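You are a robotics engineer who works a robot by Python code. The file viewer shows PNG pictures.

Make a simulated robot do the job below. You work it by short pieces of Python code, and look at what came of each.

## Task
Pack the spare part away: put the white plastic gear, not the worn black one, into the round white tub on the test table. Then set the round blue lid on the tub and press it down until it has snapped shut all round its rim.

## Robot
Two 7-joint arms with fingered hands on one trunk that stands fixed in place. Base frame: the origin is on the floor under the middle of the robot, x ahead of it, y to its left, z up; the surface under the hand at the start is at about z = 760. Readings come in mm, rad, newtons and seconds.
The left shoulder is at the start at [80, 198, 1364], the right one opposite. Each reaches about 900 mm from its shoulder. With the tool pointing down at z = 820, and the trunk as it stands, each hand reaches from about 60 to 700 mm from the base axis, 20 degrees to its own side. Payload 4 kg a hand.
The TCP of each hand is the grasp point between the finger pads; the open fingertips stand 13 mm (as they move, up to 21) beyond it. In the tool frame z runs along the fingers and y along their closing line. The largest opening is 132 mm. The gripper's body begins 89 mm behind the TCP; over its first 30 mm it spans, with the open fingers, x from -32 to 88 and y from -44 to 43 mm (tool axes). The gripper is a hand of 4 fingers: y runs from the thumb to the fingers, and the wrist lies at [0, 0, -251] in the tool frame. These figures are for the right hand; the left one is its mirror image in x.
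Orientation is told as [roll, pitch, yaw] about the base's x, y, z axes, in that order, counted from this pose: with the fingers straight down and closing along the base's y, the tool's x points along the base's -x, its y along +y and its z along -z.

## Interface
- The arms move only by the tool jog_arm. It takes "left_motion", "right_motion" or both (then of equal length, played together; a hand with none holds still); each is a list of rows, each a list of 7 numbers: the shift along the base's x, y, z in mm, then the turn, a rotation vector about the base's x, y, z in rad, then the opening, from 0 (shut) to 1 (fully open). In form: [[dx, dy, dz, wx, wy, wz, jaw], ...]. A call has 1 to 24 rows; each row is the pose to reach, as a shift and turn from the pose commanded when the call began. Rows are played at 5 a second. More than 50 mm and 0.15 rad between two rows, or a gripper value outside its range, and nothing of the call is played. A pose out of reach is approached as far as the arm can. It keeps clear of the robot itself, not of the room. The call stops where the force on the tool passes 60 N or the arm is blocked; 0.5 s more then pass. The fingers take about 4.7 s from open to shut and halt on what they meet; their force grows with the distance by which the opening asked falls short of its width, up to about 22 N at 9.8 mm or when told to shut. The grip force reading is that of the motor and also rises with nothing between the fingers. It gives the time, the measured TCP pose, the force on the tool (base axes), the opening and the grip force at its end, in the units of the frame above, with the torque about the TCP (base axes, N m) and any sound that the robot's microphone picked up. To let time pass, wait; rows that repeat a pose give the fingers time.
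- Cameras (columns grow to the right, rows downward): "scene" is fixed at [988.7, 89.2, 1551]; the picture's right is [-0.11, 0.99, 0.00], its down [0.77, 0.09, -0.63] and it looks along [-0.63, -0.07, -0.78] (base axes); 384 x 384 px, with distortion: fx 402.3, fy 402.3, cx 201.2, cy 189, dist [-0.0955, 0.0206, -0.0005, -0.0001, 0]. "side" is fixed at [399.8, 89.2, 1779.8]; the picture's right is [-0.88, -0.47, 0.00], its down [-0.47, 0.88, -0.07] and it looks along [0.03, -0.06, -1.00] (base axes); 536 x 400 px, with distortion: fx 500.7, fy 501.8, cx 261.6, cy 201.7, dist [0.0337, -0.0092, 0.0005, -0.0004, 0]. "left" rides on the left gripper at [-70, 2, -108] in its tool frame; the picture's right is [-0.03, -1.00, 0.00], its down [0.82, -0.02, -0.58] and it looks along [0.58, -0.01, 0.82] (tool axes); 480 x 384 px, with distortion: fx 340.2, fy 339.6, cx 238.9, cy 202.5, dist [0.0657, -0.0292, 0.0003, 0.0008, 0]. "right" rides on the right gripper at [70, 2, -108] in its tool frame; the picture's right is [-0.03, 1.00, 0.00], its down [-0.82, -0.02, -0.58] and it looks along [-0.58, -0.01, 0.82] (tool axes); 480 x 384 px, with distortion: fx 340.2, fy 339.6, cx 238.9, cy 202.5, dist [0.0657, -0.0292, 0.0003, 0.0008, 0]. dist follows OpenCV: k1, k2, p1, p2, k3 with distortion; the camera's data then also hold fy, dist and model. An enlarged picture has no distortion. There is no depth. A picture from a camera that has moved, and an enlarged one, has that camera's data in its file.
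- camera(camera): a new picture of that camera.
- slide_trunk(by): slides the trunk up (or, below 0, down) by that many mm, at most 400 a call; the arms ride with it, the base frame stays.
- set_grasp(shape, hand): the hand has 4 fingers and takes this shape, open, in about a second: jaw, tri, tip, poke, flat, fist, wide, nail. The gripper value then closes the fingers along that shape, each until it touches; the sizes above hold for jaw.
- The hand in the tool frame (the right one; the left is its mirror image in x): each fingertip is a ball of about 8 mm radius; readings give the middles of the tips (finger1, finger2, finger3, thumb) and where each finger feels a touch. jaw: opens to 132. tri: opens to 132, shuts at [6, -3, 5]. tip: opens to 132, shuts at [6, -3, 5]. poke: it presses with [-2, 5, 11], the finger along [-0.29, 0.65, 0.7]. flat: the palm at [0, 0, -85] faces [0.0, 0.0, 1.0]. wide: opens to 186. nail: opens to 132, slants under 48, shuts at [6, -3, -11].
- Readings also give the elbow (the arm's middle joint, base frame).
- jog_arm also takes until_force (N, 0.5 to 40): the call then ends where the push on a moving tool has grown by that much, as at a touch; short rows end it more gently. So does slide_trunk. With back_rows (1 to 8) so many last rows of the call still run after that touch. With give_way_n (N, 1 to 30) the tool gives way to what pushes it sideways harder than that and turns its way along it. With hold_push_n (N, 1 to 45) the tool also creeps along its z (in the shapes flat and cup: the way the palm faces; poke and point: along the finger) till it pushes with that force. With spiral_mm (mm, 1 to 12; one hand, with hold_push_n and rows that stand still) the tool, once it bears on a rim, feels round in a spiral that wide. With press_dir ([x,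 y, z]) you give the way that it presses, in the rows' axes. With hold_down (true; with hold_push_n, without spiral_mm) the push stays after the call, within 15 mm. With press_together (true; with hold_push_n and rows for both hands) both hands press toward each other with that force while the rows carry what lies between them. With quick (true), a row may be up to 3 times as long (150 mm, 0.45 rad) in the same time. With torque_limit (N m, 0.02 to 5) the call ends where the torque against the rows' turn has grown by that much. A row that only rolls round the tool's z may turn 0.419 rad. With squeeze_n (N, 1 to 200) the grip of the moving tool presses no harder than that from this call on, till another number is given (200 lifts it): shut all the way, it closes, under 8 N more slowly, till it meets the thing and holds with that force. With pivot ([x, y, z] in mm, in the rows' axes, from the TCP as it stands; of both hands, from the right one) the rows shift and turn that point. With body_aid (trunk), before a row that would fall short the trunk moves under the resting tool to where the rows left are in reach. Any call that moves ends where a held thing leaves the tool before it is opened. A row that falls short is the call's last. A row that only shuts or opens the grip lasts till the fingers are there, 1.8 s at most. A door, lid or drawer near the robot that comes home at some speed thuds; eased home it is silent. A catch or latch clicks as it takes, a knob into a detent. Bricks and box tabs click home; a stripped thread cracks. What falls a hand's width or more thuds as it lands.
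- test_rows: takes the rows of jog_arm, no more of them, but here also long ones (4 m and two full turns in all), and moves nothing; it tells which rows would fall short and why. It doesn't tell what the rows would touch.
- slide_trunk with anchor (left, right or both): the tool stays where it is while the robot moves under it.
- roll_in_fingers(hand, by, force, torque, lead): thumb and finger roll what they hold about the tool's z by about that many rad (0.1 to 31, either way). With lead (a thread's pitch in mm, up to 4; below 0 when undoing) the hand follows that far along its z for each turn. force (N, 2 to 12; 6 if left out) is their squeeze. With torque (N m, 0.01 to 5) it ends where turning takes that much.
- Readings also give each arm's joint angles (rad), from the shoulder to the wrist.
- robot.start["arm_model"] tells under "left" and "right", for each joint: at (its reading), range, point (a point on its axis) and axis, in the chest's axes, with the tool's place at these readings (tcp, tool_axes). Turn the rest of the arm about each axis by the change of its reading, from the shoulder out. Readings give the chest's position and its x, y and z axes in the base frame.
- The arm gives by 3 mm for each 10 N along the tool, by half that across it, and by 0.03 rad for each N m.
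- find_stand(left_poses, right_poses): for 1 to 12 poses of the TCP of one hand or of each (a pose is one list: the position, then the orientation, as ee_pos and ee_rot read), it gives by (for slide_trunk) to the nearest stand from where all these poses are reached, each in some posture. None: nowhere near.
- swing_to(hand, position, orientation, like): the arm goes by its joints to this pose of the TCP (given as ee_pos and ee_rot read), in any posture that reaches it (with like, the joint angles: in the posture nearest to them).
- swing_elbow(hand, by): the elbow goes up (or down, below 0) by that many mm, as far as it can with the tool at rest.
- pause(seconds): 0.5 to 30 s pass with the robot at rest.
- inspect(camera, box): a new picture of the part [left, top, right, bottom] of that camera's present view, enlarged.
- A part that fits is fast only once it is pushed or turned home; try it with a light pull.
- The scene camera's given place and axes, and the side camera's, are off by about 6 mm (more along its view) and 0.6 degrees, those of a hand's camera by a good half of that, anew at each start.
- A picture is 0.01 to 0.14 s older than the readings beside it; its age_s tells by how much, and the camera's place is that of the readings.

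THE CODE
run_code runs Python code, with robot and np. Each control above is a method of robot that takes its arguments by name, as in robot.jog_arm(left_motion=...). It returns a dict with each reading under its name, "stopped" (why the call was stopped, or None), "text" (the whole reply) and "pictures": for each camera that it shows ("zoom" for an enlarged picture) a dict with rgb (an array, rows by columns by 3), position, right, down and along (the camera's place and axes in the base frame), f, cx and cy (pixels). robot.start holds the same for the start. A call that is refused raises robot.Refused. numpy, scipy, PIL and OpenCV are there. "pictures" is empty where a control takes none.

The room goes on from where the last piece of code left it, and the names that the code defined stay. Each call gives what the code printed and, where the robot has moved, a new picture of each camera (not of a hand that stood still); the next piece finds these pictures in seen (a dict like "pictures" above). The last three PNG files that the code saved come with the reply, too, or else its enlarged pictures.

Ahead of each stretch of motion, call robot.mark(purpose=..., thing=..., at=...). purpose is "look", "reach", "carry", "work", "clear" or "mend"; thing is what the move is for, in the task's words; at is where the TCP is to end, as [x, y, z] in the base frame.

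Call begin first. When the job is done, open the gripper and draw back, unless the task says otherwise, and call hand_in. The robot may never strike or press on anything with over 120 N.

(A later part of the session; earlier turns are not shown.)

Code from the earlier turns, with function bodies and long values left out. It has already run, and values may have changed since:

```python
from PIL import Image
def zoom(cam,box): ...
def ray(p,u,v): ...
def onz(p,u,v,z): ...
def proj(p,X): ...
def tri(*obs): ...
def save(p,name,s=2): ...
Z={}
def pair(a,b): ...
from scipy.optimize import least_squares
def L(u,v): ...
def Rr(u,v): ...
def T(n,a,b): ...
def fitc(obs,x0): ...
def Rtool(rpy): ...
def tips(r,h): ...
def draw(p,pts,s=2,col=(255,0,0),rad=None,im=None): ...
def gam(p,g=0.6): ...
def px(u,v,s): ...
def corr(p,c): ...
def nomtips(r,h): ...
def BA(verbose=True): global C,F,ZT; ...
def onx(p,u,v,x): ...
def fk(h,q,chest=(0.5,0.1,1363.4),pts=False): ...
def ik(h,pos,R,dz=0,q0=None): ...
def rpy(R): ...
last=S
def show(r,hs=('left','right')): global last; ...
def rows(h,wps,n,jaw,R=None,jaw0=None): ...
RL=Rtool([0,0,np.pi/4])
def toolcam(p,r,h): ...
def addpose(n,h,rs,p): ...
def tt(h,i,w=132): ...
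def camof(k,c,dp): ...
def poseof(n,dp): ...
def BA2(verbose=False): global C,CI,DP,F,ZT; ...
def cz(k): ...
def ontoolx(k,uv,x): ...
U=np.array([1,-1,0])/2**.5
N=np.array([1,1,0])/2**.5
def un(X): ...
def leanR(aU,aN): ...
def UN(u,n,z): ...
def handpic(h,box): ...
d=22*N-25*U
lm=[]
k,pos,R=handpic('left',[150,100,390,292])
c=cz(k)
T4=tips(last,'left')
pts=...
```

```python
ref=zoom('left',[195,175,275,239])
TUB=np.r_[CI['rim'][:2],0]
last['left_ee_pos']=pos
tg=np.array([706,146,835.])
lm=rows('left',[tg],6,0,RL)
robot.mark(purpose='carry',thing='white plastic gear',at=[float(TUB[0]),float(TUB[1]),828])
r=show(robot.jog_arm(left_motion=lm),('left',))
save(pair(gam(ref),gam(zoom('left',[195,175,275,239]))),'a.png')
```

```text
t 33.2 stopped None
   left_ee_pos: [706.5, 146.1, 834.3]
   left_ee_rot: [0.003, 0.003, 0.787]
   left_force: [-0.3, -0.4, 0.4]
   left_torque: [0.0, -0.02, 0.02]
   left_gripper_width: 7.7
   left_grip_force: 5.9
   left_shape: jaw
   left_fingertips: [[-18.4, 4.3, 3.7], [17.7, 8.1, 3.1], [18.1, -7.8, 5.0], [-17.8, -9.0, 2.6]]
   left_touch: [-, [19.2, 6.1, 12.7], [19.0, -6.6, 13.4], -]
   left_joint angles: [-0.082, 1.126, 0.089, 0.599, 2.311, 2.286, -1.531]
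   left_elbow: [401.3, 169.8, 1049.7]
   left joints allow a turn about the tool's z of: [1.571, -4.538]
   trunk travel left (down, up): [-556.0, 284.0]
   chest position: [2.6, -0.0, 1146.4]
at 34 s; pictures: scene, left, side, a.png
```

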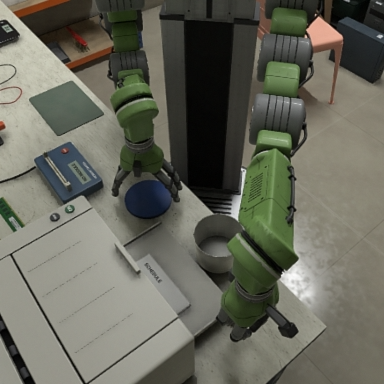

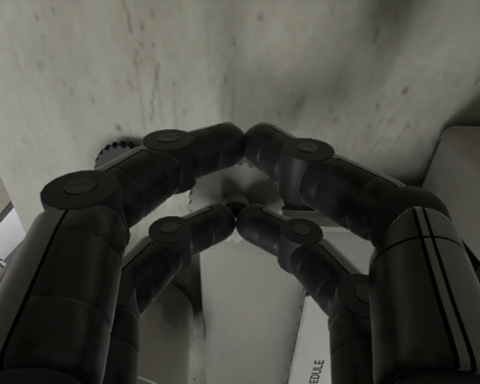

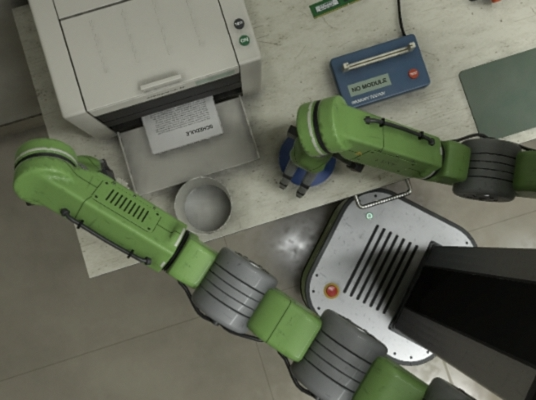

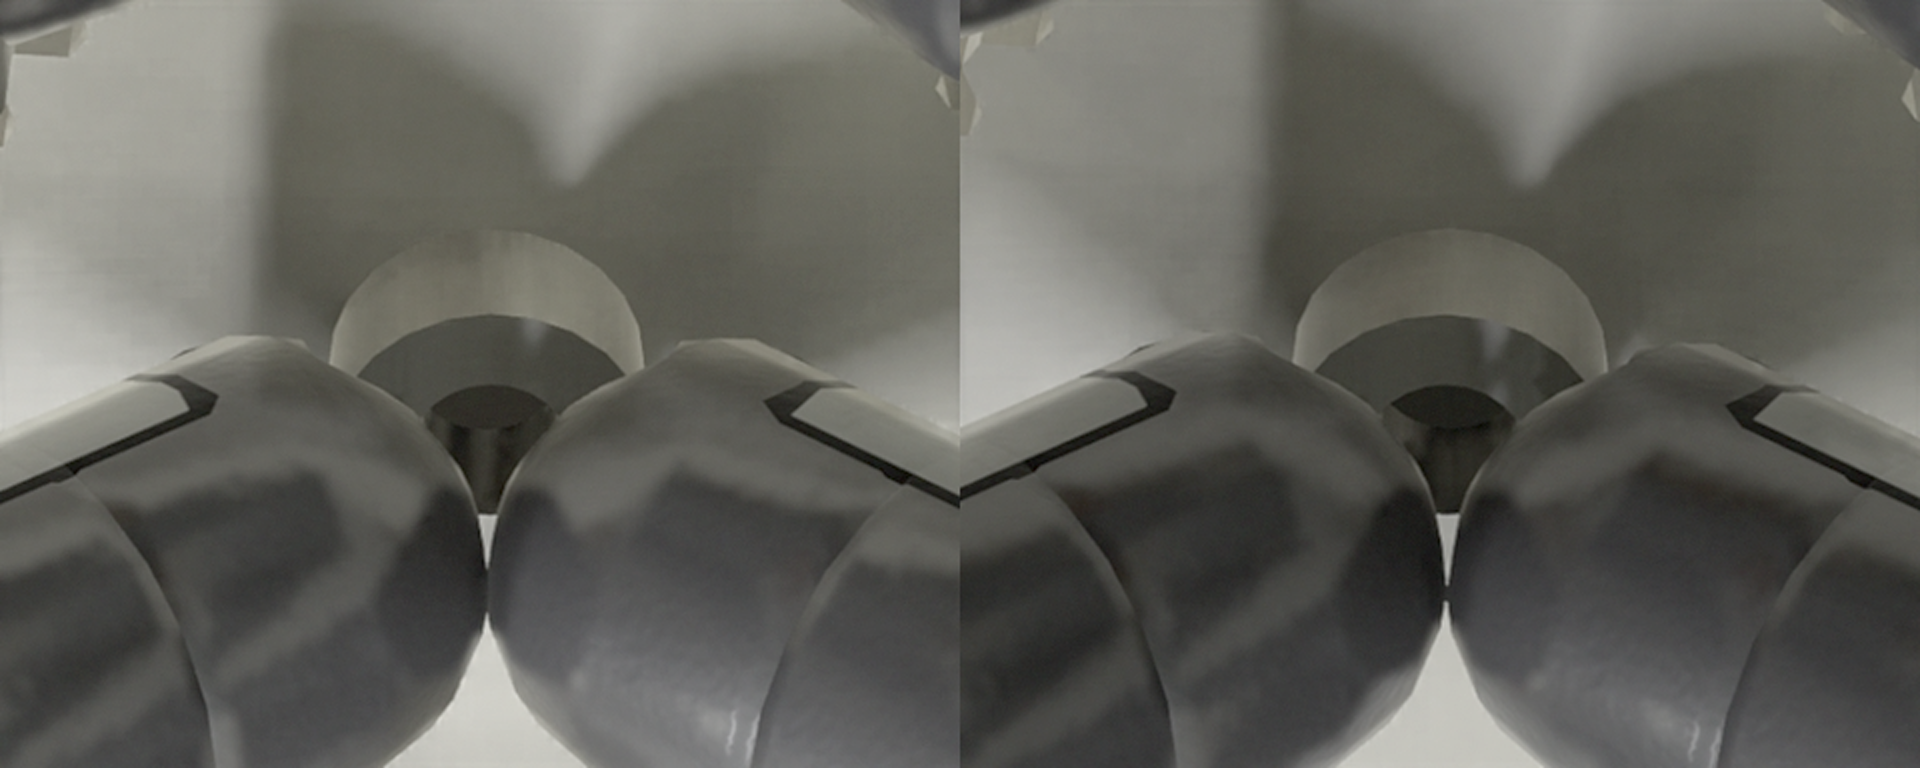

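```python
lm=rows('left',[[670,132,868],[610,112,882],[545,90,879],[TUB[0],TUB[1],860]],14,0,RL)
t=robot.test_rows(left_motion=lm)['text'];print(t)
if t.startswith('every'):
    r=show(robot.jog_arm(left_motion=lm),('left',))
    k,pos,R=handpic('left',[0,0,480,384]);c=cz(k)
    def ring(ci,n=60): 
        a=np.linspace(0,2*np.pi,n,endpoint=False);return np.stack([ci[0]+ci[3]*np.cos(a),ci[1]+ci[3]*np.sin(a),0*a+ci[2]],1)
    Image.fromarray(draw(gam(c),ring(CI['rim']),3)).save('a.png');print(pos)
```

```text
every row is in reach
left fingertips at the last pose, as now bent (base frame): [[536.0, 102.0, 858.0], [509.0, 78.0, 857.0], [520.0, 67.0, 857.0], [546.0, 91.0, 857.0]]
t 39.9 stopped None
   left_ee_pos: [525.5, 83.7, 861.2]
   left_ee_rot: [-0.001, 0.001, 0.788]
   left_force: [-0.5, -0.5, 0.1]
   left_torque: [0.02, 0.02, -0.02]
   left_gripper_width: 7.1
   left_grip_force: 5.9
   left_shape: jaw
   left_fingertips: [[-18.4, 4.3, 3.7], [17.7, 8.1, 3.1], [18.1, -6.4, 3.9], [-18.3, -10.4, 4.2]]
   left_touch: [-, [19.6, 5.4, 12.6], [18.2, -5.3, 12.2], -]
   left_joint angles: [-0.248, -0.005, 1.525, 0.517, 1.936, 2.765, -1.74]
   left_elbow: [241.5, 155.4, 1007.3]
   left joints allow a turn about the tool's z of: [1.396, -4.712]
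   trunk travel left (down, up): [-556.0, 284.0]
   chest position: [2.5, -0.1, 1148.5]
[525.87  83.81 860.54]
at 41 s; pictures: scene, left, side, a.png
```

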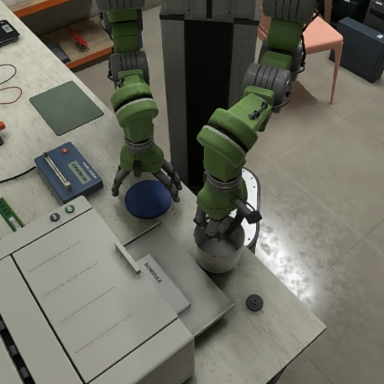

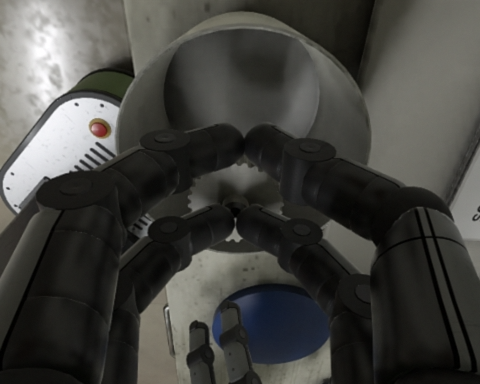

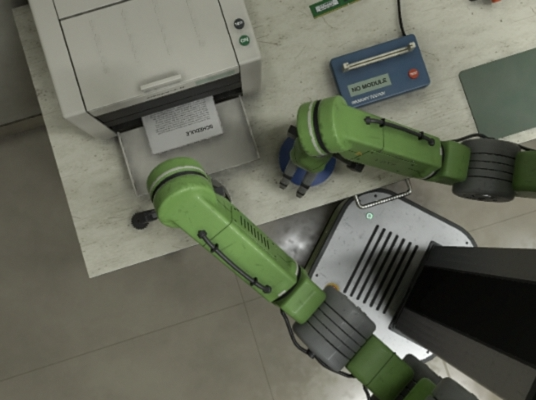

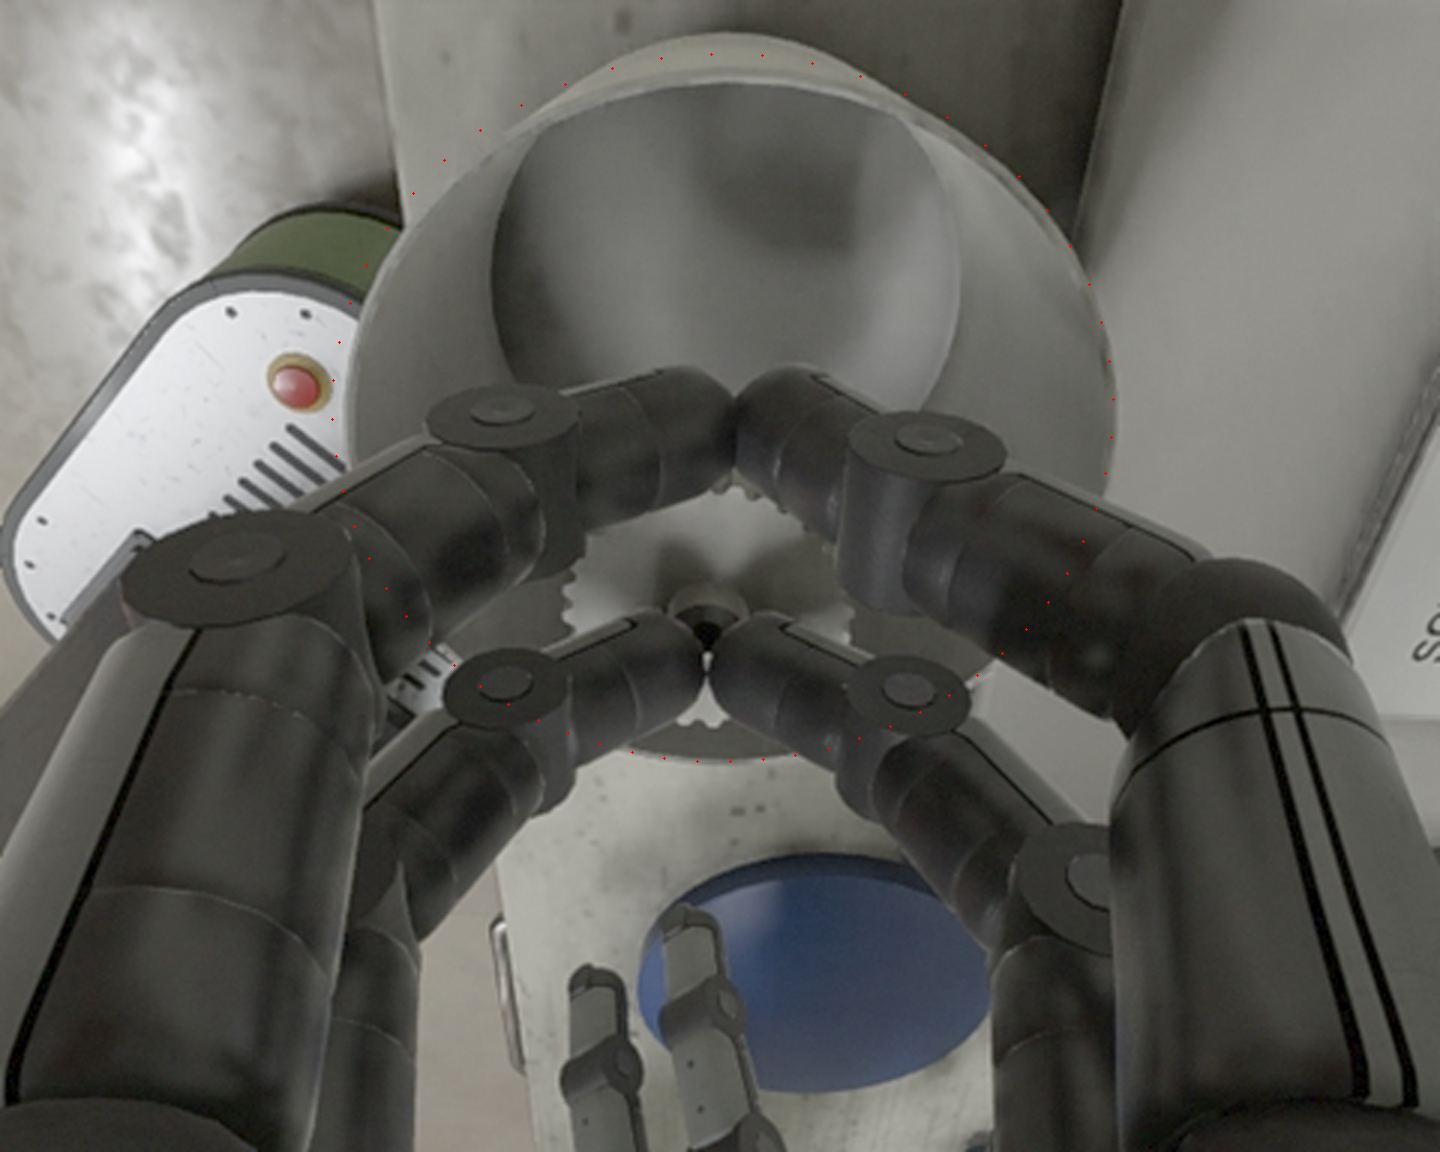

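```python
rim_l=[px(*a,3) for a in [(730,77),(344,410),(1119,415),(720,763),(650,756),(790,757),(500,138),(402,232),(980,152),(1078,256),(996,660)]]
kl=k
for z in (836,838,839.5):
    Q=np.array([onz(c,*p,z) for p in rim_l])
    s=least_squares(lambda x:np.hypot(*(Q[:,:2]-x[:2]).T)-x[2],[*Q[:,:2].mean(0),54]);print(z,s.x,s.fun.std())
    if z==838: cen=s.x[:2]
for n_,uv,x in (('dip1',(501,410),-26),('dipT',(928,438),-26),('dip2',(505,683),10),('dip3',(909,689),10),('pip1',(236,557),-27),('pip3',(1105,876),9)): print(n_,ontoolx(k,px(*uv,3),x))
d=np.r_[cen-pos[:2],821-pos[2]];print(d)
if np.linalg.norm(d[:2])<5:
    lm=[[float(d[0]*a),float(d[1]*a),float(d[2]*b),0,0,0,0] for a,b in ((.4,.12),(.8,.26),(1,.4),(1,.54),(1,.68),(1,.82),(1,.93),(1,1))]
    r=show(robot.jog_arm(left_motion=lm,until_force=3),('left',))
```

```text
836 [526.65  81.44  55.05] 0.4439028064478589
838 [527.38  82.25  54.23] 0.43728291694607097
839.5 [527.92  82.86  53.62] 0.4323179998197434
dip1 [-26.    22.84  -9.37]
dipT [-26.   -21.09 -13.84]
dip2 [ 10.    25.65 -10.33]
dip3 [ 10.   -24.42 -10.1 ]
pip1 [-27.    38.48 -40.1 ]
pip3 [  9.   -39.44 -40.2 ]
[  1.5   -1.55 -39.54]
t 44.4 stopped None
   left_ee_pos: [528.4, 81.4, 821.7]
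   left_ee_rot: [-0.004, -0.006, 0.79]
   left_force: [-0.7, 0.2, 0.0]
   left_torque: [-0.01, 0.0, 0.0]
   left_gripper_width: 7.3
   left_grip_force: 4.1
   left_shape: jaw
   left_fingertips: [[-17.9, 6.3, 3.0], [17.9, 8.8, 4.0], [18.1, -7.4, 3.9], [-17.4, -9.3, 4.5]]
   left_touch: [-, [19.1, 6.8, 13.4], [18.3, -5.0, 12.6], -]
   left_joint angles: [-0.253, -0.021, 1.367, 0.663, 2.019, 2.667, -1.651]
   left_elbow: [244.1, 154.1, 976.8]
   left joints allow a turn about the tool's z of: [1.571, -4.712]
   trunk travel left (down, up): [-556.0, 284.0]
   chest position: [2.4, -0.1, 1148.5]
at 45 s; pictures: scene, left, side
```

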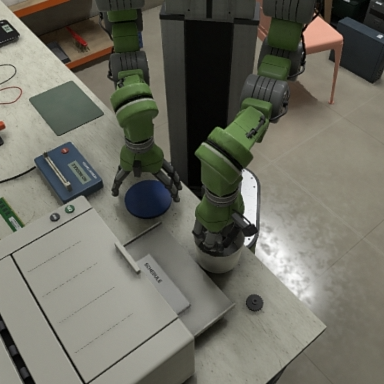

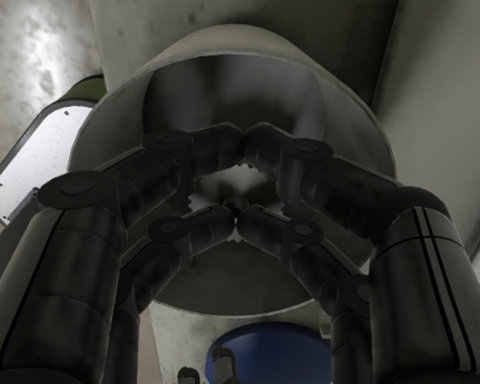

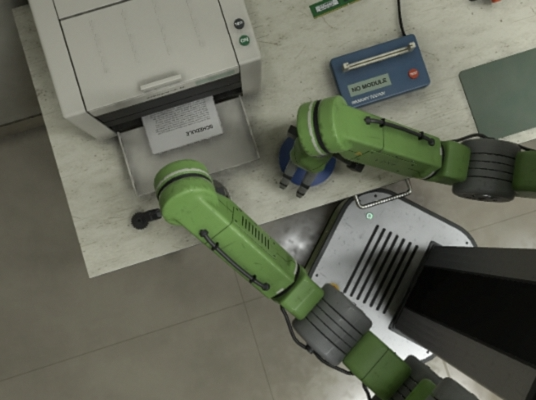

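```python
robot.mark(purpose='carry',thing='white plastic gear',at=[527.5,82,815])
lm=[[-.3,.3,-3,0,0,0,0],[-.5,.5,-6,0,0,0,0],[-.5,.5,-6,0,0,0,15/132]]
r=show(robot.jog_arm(left_motion=lm),('left',))
save(gam(r['pictures']['left']) if 'left' in r['pictures'] else gam(zoom('left',[0,0,480,384])),'a.png')
if r['stopped'] is None and 'left_touch' not in r:
    robot.mark(purpose='clear',thing='white plastic gear',at=[525,295,872])
    p=np.array(r['left_ee_pos'])
    lm=rows('left',[[p[0],p[1],860],[p[0],p[1]+20,872],[525,295,872]],12,15/132,RL)
    t=robot.test_rows(left_motion=lm)['text'];print(t,np.array(lm)[:,:3])
    if t.startswith('every'):
        r=show(robot.jog_arm(left_motion=lm))
        Z['sc_tub2']=zoom('scene',[186,210,252,276]);Z['sd_tub2']=zoom('side',[160,172,250,239])
        save(pair(Z['sc_tub2'],Z['sd_tub2']),'b.png')
```

```text
t 47.3 stopped None
   left_ee_pos: [528.0, 82.9, 816.3]
   left_ee_rot: [-0.006, -0.006, 0.79]
   left_force: [-0.8, -0.2, 2.6]
   left_torque: [-0.01, 0.0, 0.02]
   left_gripper_width: 14.7
   left_grip_force: 0.1
   left_shape: jaw
   left_fingertips: [[-18.0, 14.4, 5.0], [17.3, 15.1, 4.3], [18.0, -12.7, 4.7], [-17.9, -15.8, 5.6]]
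   left_touch: [[-22.2, 44.9, -23.9], [22.2, 46.0, -24.4], [22.1, -44.3, -22.6], -]
   left_joint angles: [-0.251, -0.033, 1.377, 0.648, 2.059, 2.618, -1.611]
   left_elbow: [243.2, 154.5, 976.3]
   left joints allow a turn about the tool's z of: [1.571, -4.712]
   trunk travel left (down, up): [-556.0, 284.0]
   chest position: [2.0, -0.1, 1148.5]
at 47 s; pictures: scene, left, side, a.png
```

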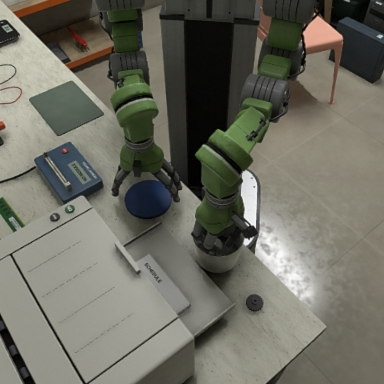

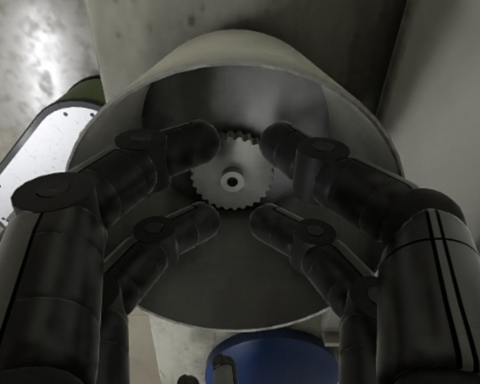

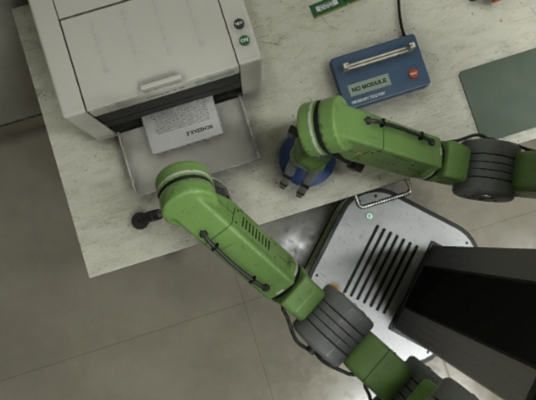

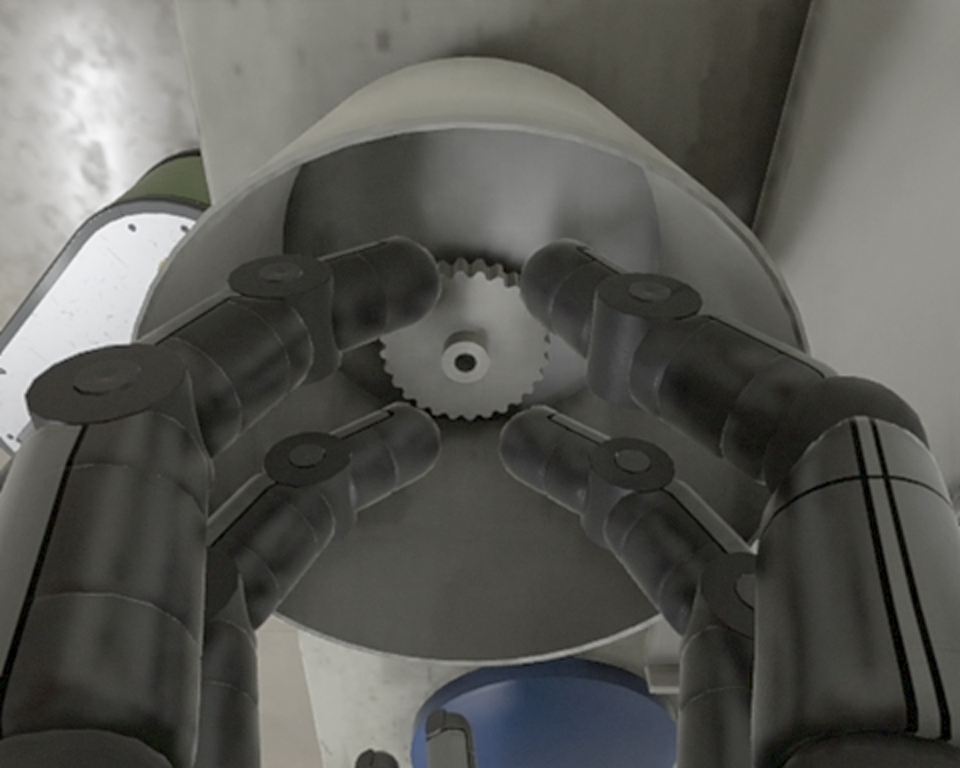

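```python
robot.mark(purpose='clear',thing='white plastic gear',at=[525,295,872])
p=np.array(r['left_ee_pos'])
lm=[[x,y,z,0,0,0,15/132] for x,y,z in ((0,0,3),(0,0,10),(0,0,22),(0,0,37),(0,3,50),(0,18,56),(-1,48,56),(-1,88,56),(-2,130,56),(-2,168,56),(-3,196,56),(-3,209,56),(-3,212,56))]
t=robot.test_rows(left_motion=lm)['text'];print(t)
if t.startswith('every'):
    r=show(robot.jog_arm(left_motion=lm))
    Z['sc_tub2']=zoom('scene',[186,210,252,276]);Z['sd_tub2']=zoom('side',[160,172,250,239])
    a=draw(cz('sc_tub2'),ring(CI['rim']),2);b=draw(cz('sd_tub2'),ring(CI['rim']),2)
    save(pair({'rgb':a},{'rgb':b}),'b.png',1)
    k,pos,R=handpic('right',[0,0,480,384]);c=cz(k)
    Image.fromarray(draw(gam(c),ring(CI['lid']),2)).save('a.png');print(pos)
```

```text
every row is in reach
left fingertips at the last pose, as now bent (base frame): [[528.0, 318.0, 867.0], [502.0, 293.0, 866.0], [522.0, 274.0, 866.0], [549.0, 297.0, 867.0]]
t 50.4 stopped None
   left_ee_pos: [527.2, 294.9, 871.1]
   left_ee_rot: [-0.006, -0.004, 0.79]
   left_force: [0.5, 0.9, -0.3]
   left_torque: [-0.03, -0.01, 0.02]
   left_gripper_width: 15.7
   left_grip_force: 0.1
   left_shape: jaw
   left_fingertips: [[-18.3, 15.9, 4.3], [18.5, 16.2, 4.6], [18.4, -16.1, 5.2], [-17.9, -15.8, 5.6]]
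   left_joint angles: [0.216, -0.009, 1.63, 0.407, 1.979, 2.717, -2.162]
   left_elbow: [239.7, 231.3, 1021.6]
   right_ee_pos: [395.4, -97.8, 801.9]
   right_ee_rot: [0.0, 0.001, 0.0]
   right_force: [0.0, 0.1, 0.0]
   right_torque: [0.01, 0.01, 0.0]
   right_gripper_width: 131.8
   right_grip_force: 0.1
   right_shape: jaw
   right_fingertips: [[18.6, 74.0, 5.1], [-18.1, 73.5, 5.0], [-18.3, -74.5, 5.8], [17.7, -74.2, 5.5]]
   right_joint angles: [-0.305, -0.714, 1.607, 1.173, 1.827, 2.88, 0.562]
   right_elbow: [121.6, -185.0, 942.2]
   left joints allow a turn about the tool's z of: [0.873, -5.236]
   trunk travel left (down, up): [-556.0, 284.0]
   chest position: [0.5, -0.4, 1145.1]
[395.45 -98.3  802.37]
at 50 s; pictures: scene, left, side, b.png, a.png
```

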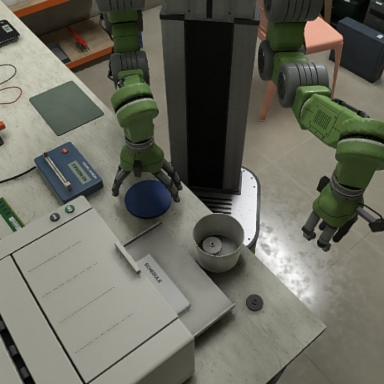

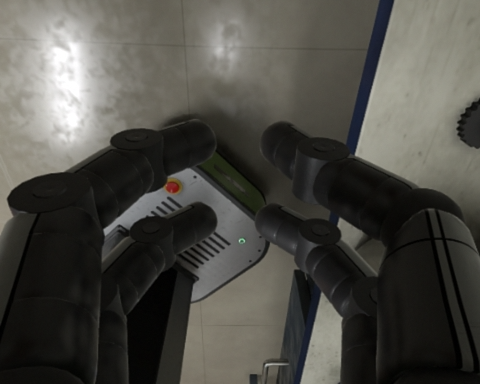

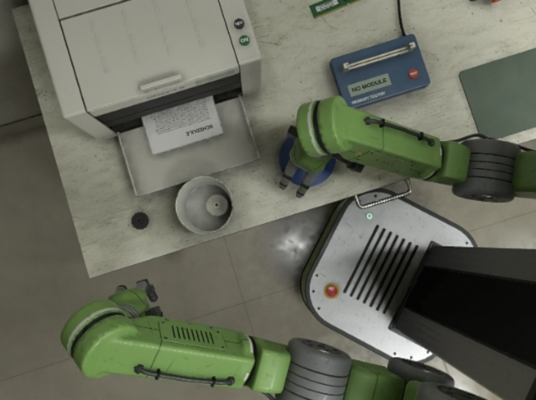

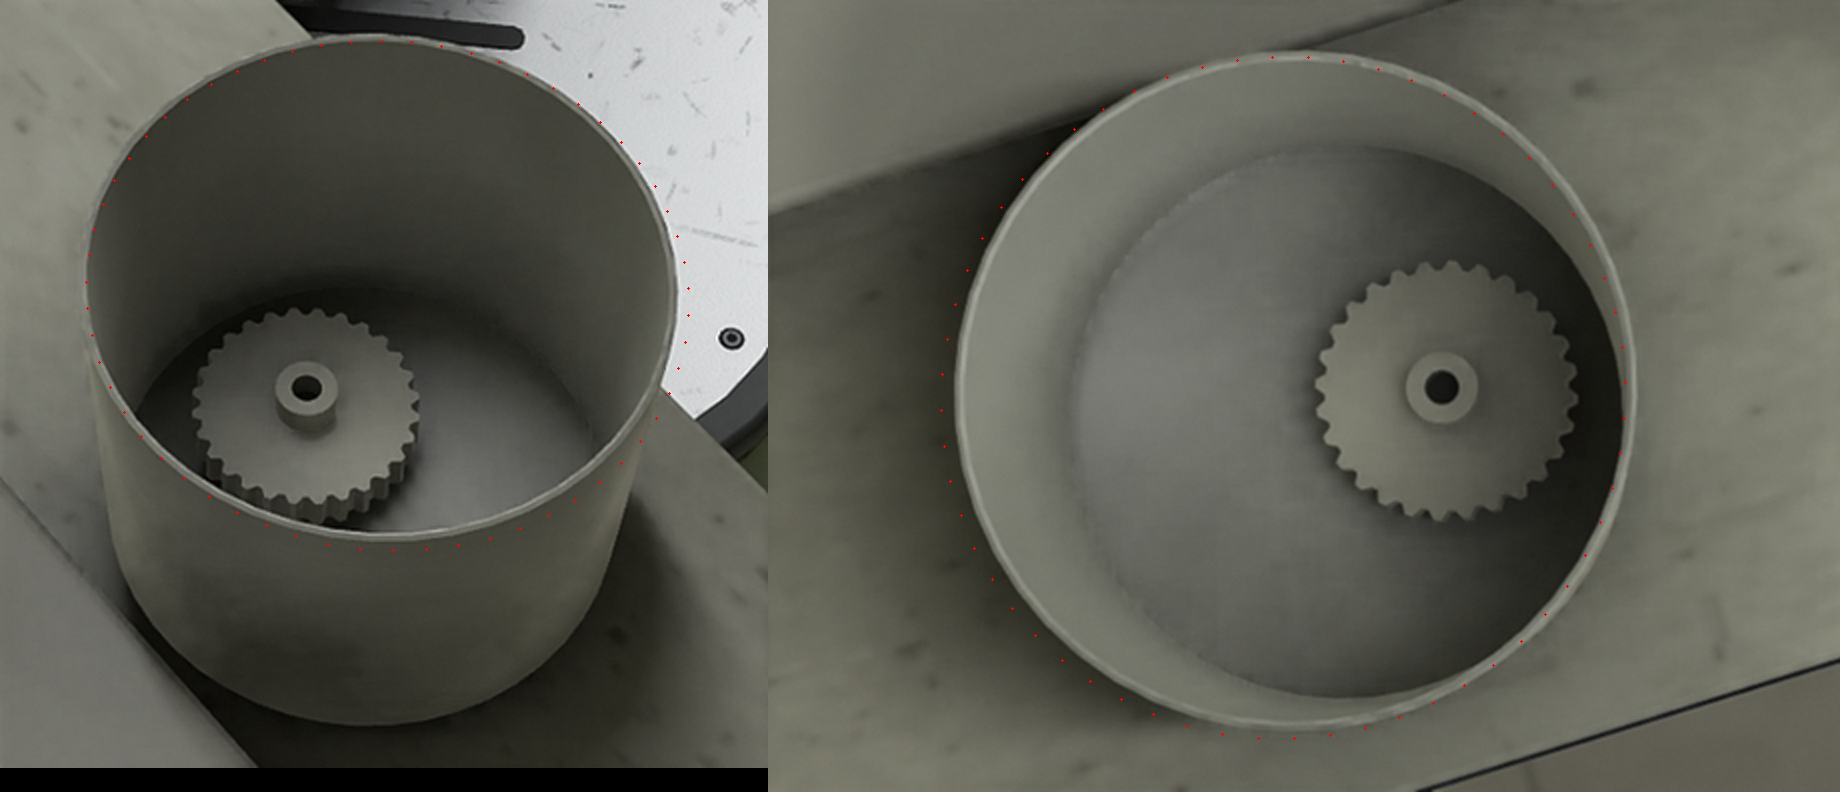

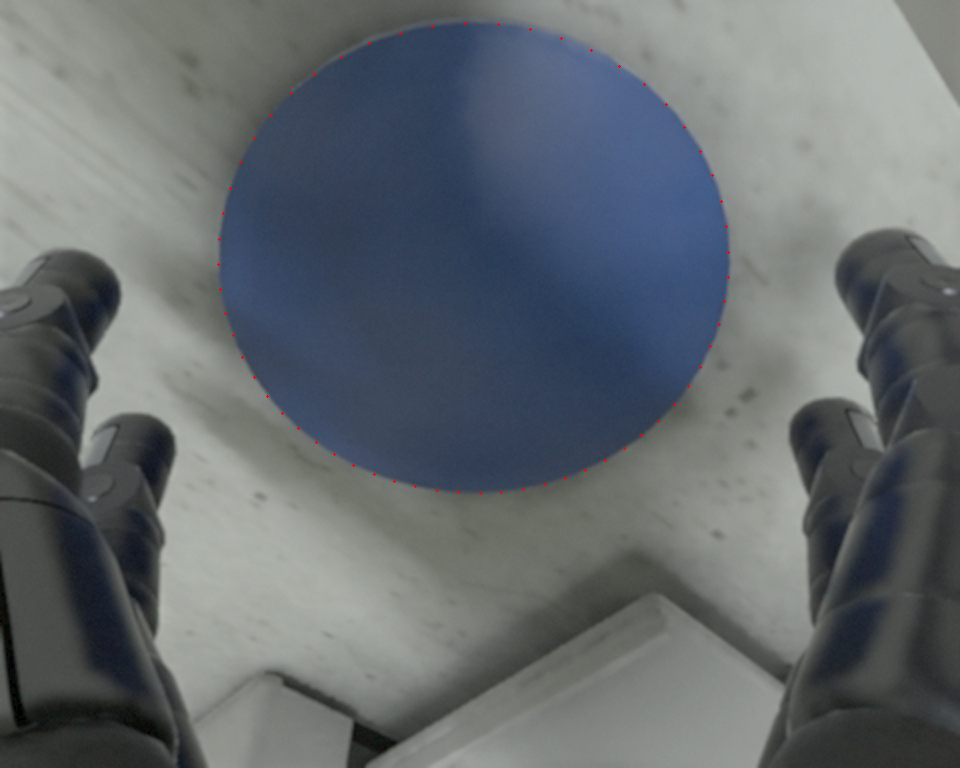

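```python
rim_sc2=[L(*a) for a in [(81,282),(380,33),(678,292),(383,541)]]
rim_sd2=[Rr(*a) for a in [(955,393),(1298,49),(1638,390),(1294,731)]]
RIM2=fitc([(cz('sc_tub2'),rim_sc2),(cz('sd_tub2'),rim_sd2)],[520,90,840,55])[0];print(RIM2)
robot.mark(purpose='reach',thing='round blue lid',at=[396,-99,773])
d=CI['lid'][:2]-pos[:2];print(d)
rm=[[float(d[0]*a),float(d[1]*a),z,0,0,0,w/132] for a,z,w in ((.3,-4,132),(.7,-9,128),(1,-14,124),(1,-19,124),(1,-23,124),(1,-26,124),(1,-27.5,124),(1,-28.7,124),(1,-29.7,124),(1,-30.7,124),(1,-31.7,124),(1,-32.7,124))]
r=show(robot.jog_arm(right_motion=rm,until_force=2.5),('right',))
k,pos,R=handpic('right',[0,0,480,384]);c=cz(k)
Image.fromarray(draw(gam(c),ring(CI['lid']),2)).save('a.png');print(pos)
```

```text
[526.38  82.43 839.85  54.04]
[ 0.55 -0.85]
t 53.3 stopped stopped in row 12 (right hand): the force on the tool changed by as much as was asked; the commanded pose now lies on the row's line, as far along as the tool got
   right_ee_pos: [395.6, -97.6, 773.1]
   right_ee_rot: [0.0, 0.001, 0.0]
   right_force: [-0.8, -0.1, 1.3]
   right_torque: [0.01, -0.03, -0.04]
   right_gripper_width: 123.2
   right_grip_force: 0.0
   right_shape: jaw
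   right_fingertips: [[17.2, 70.7, 5.8], [-17.7, 69.6, 5.2], [-18.2, -70.0, 4.7], [18.5, -69.4, 5.7]]
   right_touch: [[18.1, 69.9, 12.7], [-17.9, 70.3, 13.3], [-17.9, -70.7, 12.6], -]
   right_joint angles: [-0.305, -0.665, 1.442, 1.257, 1.943, 2.758, 0.675]
   right_elbow: [115.0, -186.6, 921.1]
   right joints allow a turn about the tool's z of: [2.269, -3.84]
   trunk travel left (down, up): [-557.0, 283.0]
   chest position: [2.7, -0.5, 1148.1]
   stopped in row 12 (right hand): the force on the tool changed by as much as was asked; the commanded pose now lies on the row's line, as far along as the tool got
[395.5  -98.6  772.62]
at 53 s; pictures: scene, right, side, a.png
```

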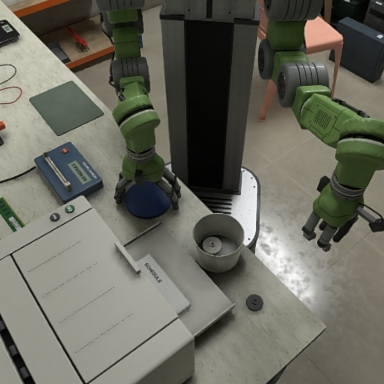

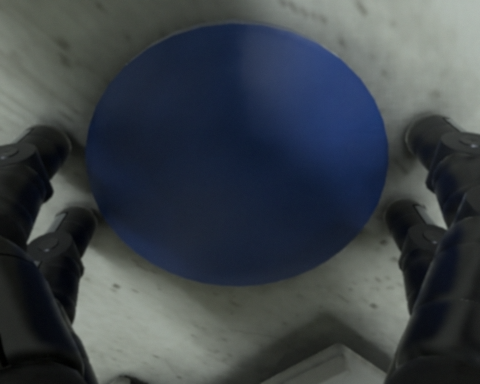

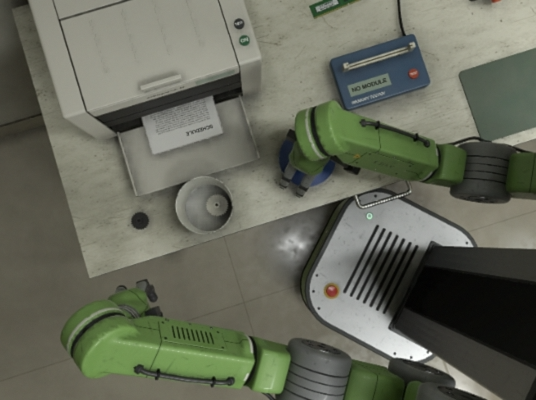

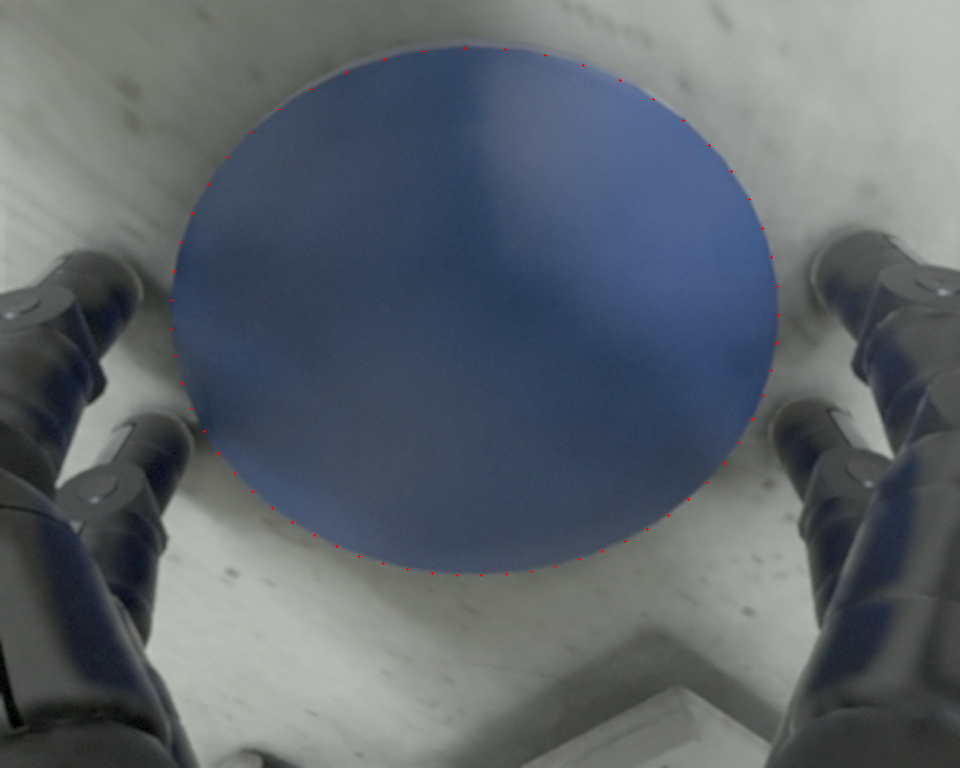

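```python
rm=[[.2,-.3,.3,0,0,0,114/132],[.3,-.4,.3,0,0,0,100/132],[.3,-.4,.3,0,0,0,98/132]]
r=show(robot.jog_arm(right_motion=rm,squeeze_n=12),('right',))
k,pos,R=handpic('right',[0,0,480,384]);c=cz(k)
Image.fromarray(draw(gam(c),ring(CI['lid']),2)).save('a.png');print(pos)
save(gam(zoom('scene',[110,160,190,240])),'b.png')
last['right_ee_pos']=pos
rm=rows('right',[[398,-96,795],[425,-62,842],[462,-10,868],[510,60,872],[RIM2[0],RIM2[1],866]],15,98/132,Rtool([0,0,0]))
print(np.array(rm)[:,:3]+pos);print(robot.test_rows(right_motion=rm)['text'])
```

```text
t 54.7 stopped None
   right_ee_pos: [396.2, -98.2, 773.8]
   right_ee_rot: [0.002, -0.003, 0.0]
   right_force: [-0.1, 0.8, 4.8]
   right_torque: [0.04, 0.0, -0.03]
   right_gripper_width: 109.3
   right_grip_force: 11.5
   right_shape: jaw
   right_fingertips: [[18.0, 58.7, 6.7], [-17.3, 59.4, 7.5], [-17.7, -61.0, 7.6], [18.8, -60.0, 7.3]]
   right_touch: [[17.2, 56.0, 8.4], [-17.6, 54.3, 7.8], [-16.9, -56.8, 8.3], [17.5, -54.5, 5.9]]
   right_joint angles: [-0.304, -0.663, 1.447, 1.253, 1.941, 2.759, 0.674]
   right_elbow: [117.9, -186.2, 921.6]
   right joints allow a turn about the tool's z of: [2.269, -3.84]
   trunk travel left (down, up): [-557.0, 283.0]
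   chest position: [2.4, -0.2, 1148.2]
[396.61 -98.24 774.4 ]
[[396.66 -98.15 777.99]
 [397.25 -97.19 787.77]
 [399.15 -94.39 801.04]
 [405.77 -86.1  816.83]
 [417.1  -72.11 833.06]
 [429.5  -55.97 846.66]
 [443.37 -36.64 858.98]
 [458.23 -15.39 867.12]
 [472.76   5.61 869.52]
 [486.72  26.22 870.99]
 [499.47  44.93 871.79]
 [510.37  60.52 871.99]
 [518.87  72.27 869.67]
 [524.41  79.77 866.96]
 [526.38  82.43 866.  ]]
right hand would fall short: row 5, 6, 7, 8 (row 5: joint 3, 6 at its end (1 is at the shoulder); short by 20.0 mm and 0.0 rad; another posture of the arm reaches the last pose; with body_aid the robot looks for a place from which the rows are in reach)
right fingertips at the last pose, as now bent (base frame): [[508.0, 140.0, 857.0], [544.0, 140.0, 857.0], [544.0, 20.0, 857.0], [507.0, 21.0, 857.0]]
at 55 s; pictures: scene, right, side, a.png, b.png
```

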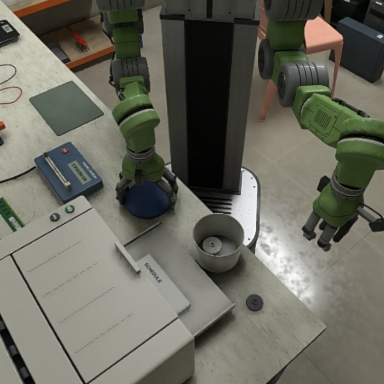

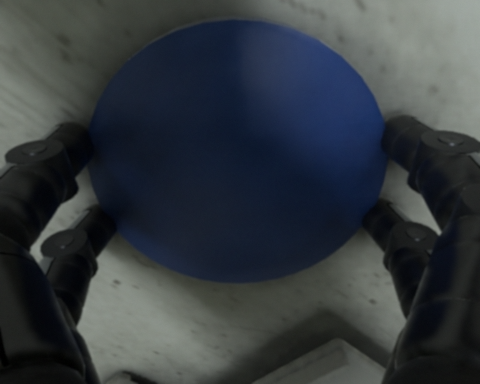

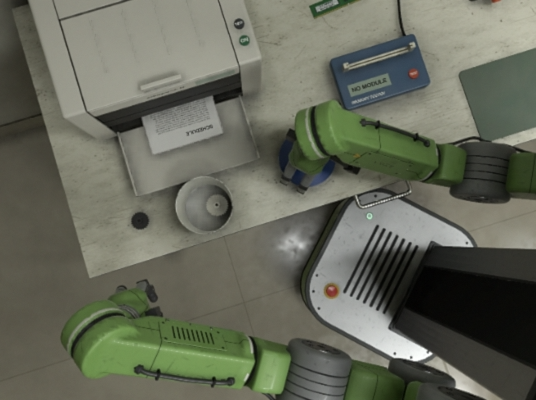

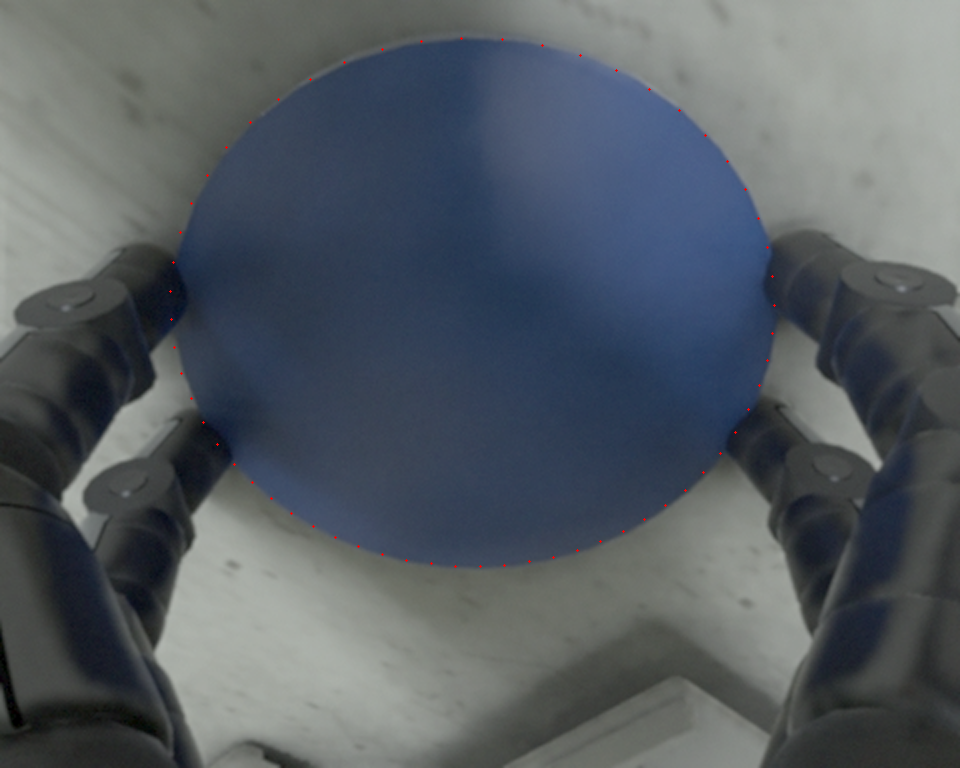

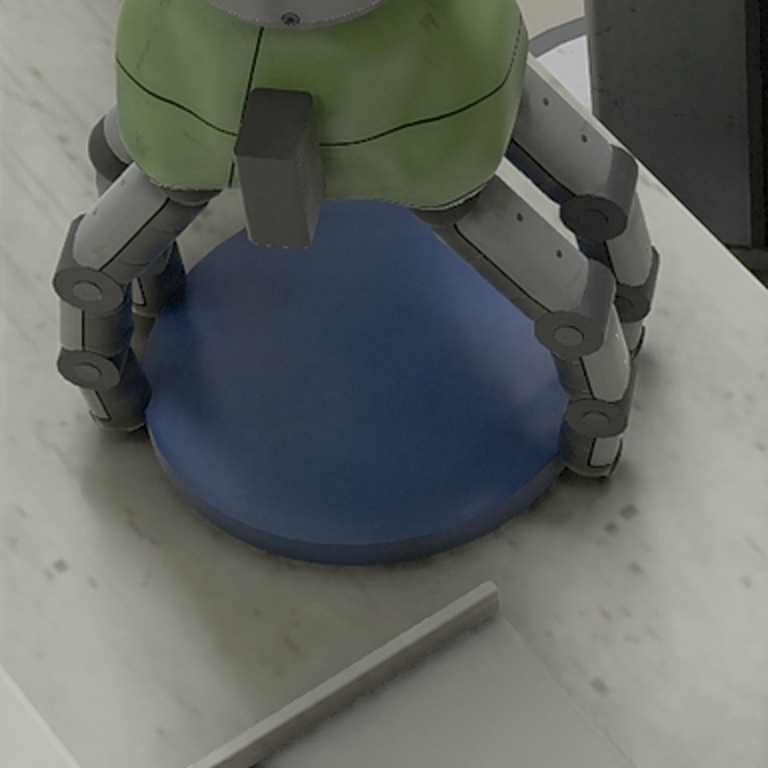

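```python
robot.mark(purpose='carry',thing='round blue lid',at=[float(RIM2[0]),float(RIM2[1]),852])
r=show(robot.slide_trunk(by=100),('right',))
if r['stopped'] is None and r['right_grip_force']>5 and r['right_gripper_width']>104:
    rm=rows('right',[[490,32,874],[RIM2[0],RIM2[1],864]],11,98/132,Rtool([0,0,0]))
    t=robot.test_rows(right_motion=rm+[rm[-1][:2]+[rm[-1][2]-30]+rm[-1][3:]])['text'];print(t)
    if t.startswith('every'):
        r=show(robot.jog_arm(right_motion=rm),('right',))
        k,pos,R=handpic('right',[0,0,480,384]);c=cz(k);print(pos)
        Image.fromarray(draw(gam(c),ring([*RIM2[:2],760,49]),2)).save('a.png')
        Z['sc_tub3']=zoom('scene',[181,200,257,276]);Z['sd_tub3']=zoom('side',[160,172,250,239])
        save(pair(gam(Z['sc_tub3']),gam(Z['sd_tub3'])),'b.png')
```

```text
t 56.4 stopped None
   right_ee_pos: [396.0, -97.9, 871.7]
   right_ee_rot: [0.0, 0.001, 0.0]
   right_force: [-0.6, 0.2, 0.7]
   right_torque: [0.0, 0.01, -0.02]
   right_gripper_width: 108.9
   right_grip_force: 12.4
   right_shape: jaw
   right_fingertips: [[18.0, 58.7, 6.7], [-17.3, 59.4, 7.5], [-17.7, -61.0, 7.6], [19.4, -61.0, 7.0]]
   right_touch: [[17.8, 54.1, 7.2], [-16.9, 54.2, 7.1], [-17.1, -55.2, 6.8], [17.1, -54.9, 6.3]]
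   right_joint angles: [-0.304, -0.689, 1.489, 1.218, 1.977, 2.717, 0.71]
   right_elbow: [116.7, -185.5, 1025.6]
   trunk travel left (down, up): [-657.0, 183.0]
   chest position: [2.6, 0.2, 1244.7]
every row is in reach
right fingertips at the last pose, as now bent (base frame): [[509.0, 140.0, 827.0], [545.0, 140.0, 828.0], [545.0, 20.0, 828.0], [508.0, 20.0, 827.0]]
t 59.1 stopped None
   right_ee_pos: [525.5, 80.9, 864.6]
   right_ee_rot: [-0.002, 0.001, 0.0]
   right_force: [0.2, 0.3, -0.4]
   right_torque: [-0.02, 0.03, 0.01]
   right_gripper_width: 107.9
   right_grip_force: 11.5
   right_shape: jaw
   right_fingertips: [[17.3, 58.8, 5.7], [-17.9, 59.3, 5.8], [-18.2, -59.9, 7.2], [18.0, -61.3, 5.7]]
   right_touch: [[17.3, 54.2, 5.0], [-17.2, 53.5, 7.2], [-16.8, -54.4, 7.1], [17.1, -56.3, 4.2]]
   right_joint angles: [-0.56, 0.323, 0.843, 0.719, 2.224, 2.41, 1.213]
   right_elbow: [268.9, -79.6, 1056.6]
   right joints allow a turn about the tool's z of: [1.92, -4.363]
   trunk travel left (down, up): [-657.0, 183.0]
   chest position: [3.6, 0.7, 1249.2]
[525.35  80.39 863.97]
at 59 s; pictures: scene, right, left, side, a.png, b.png
```

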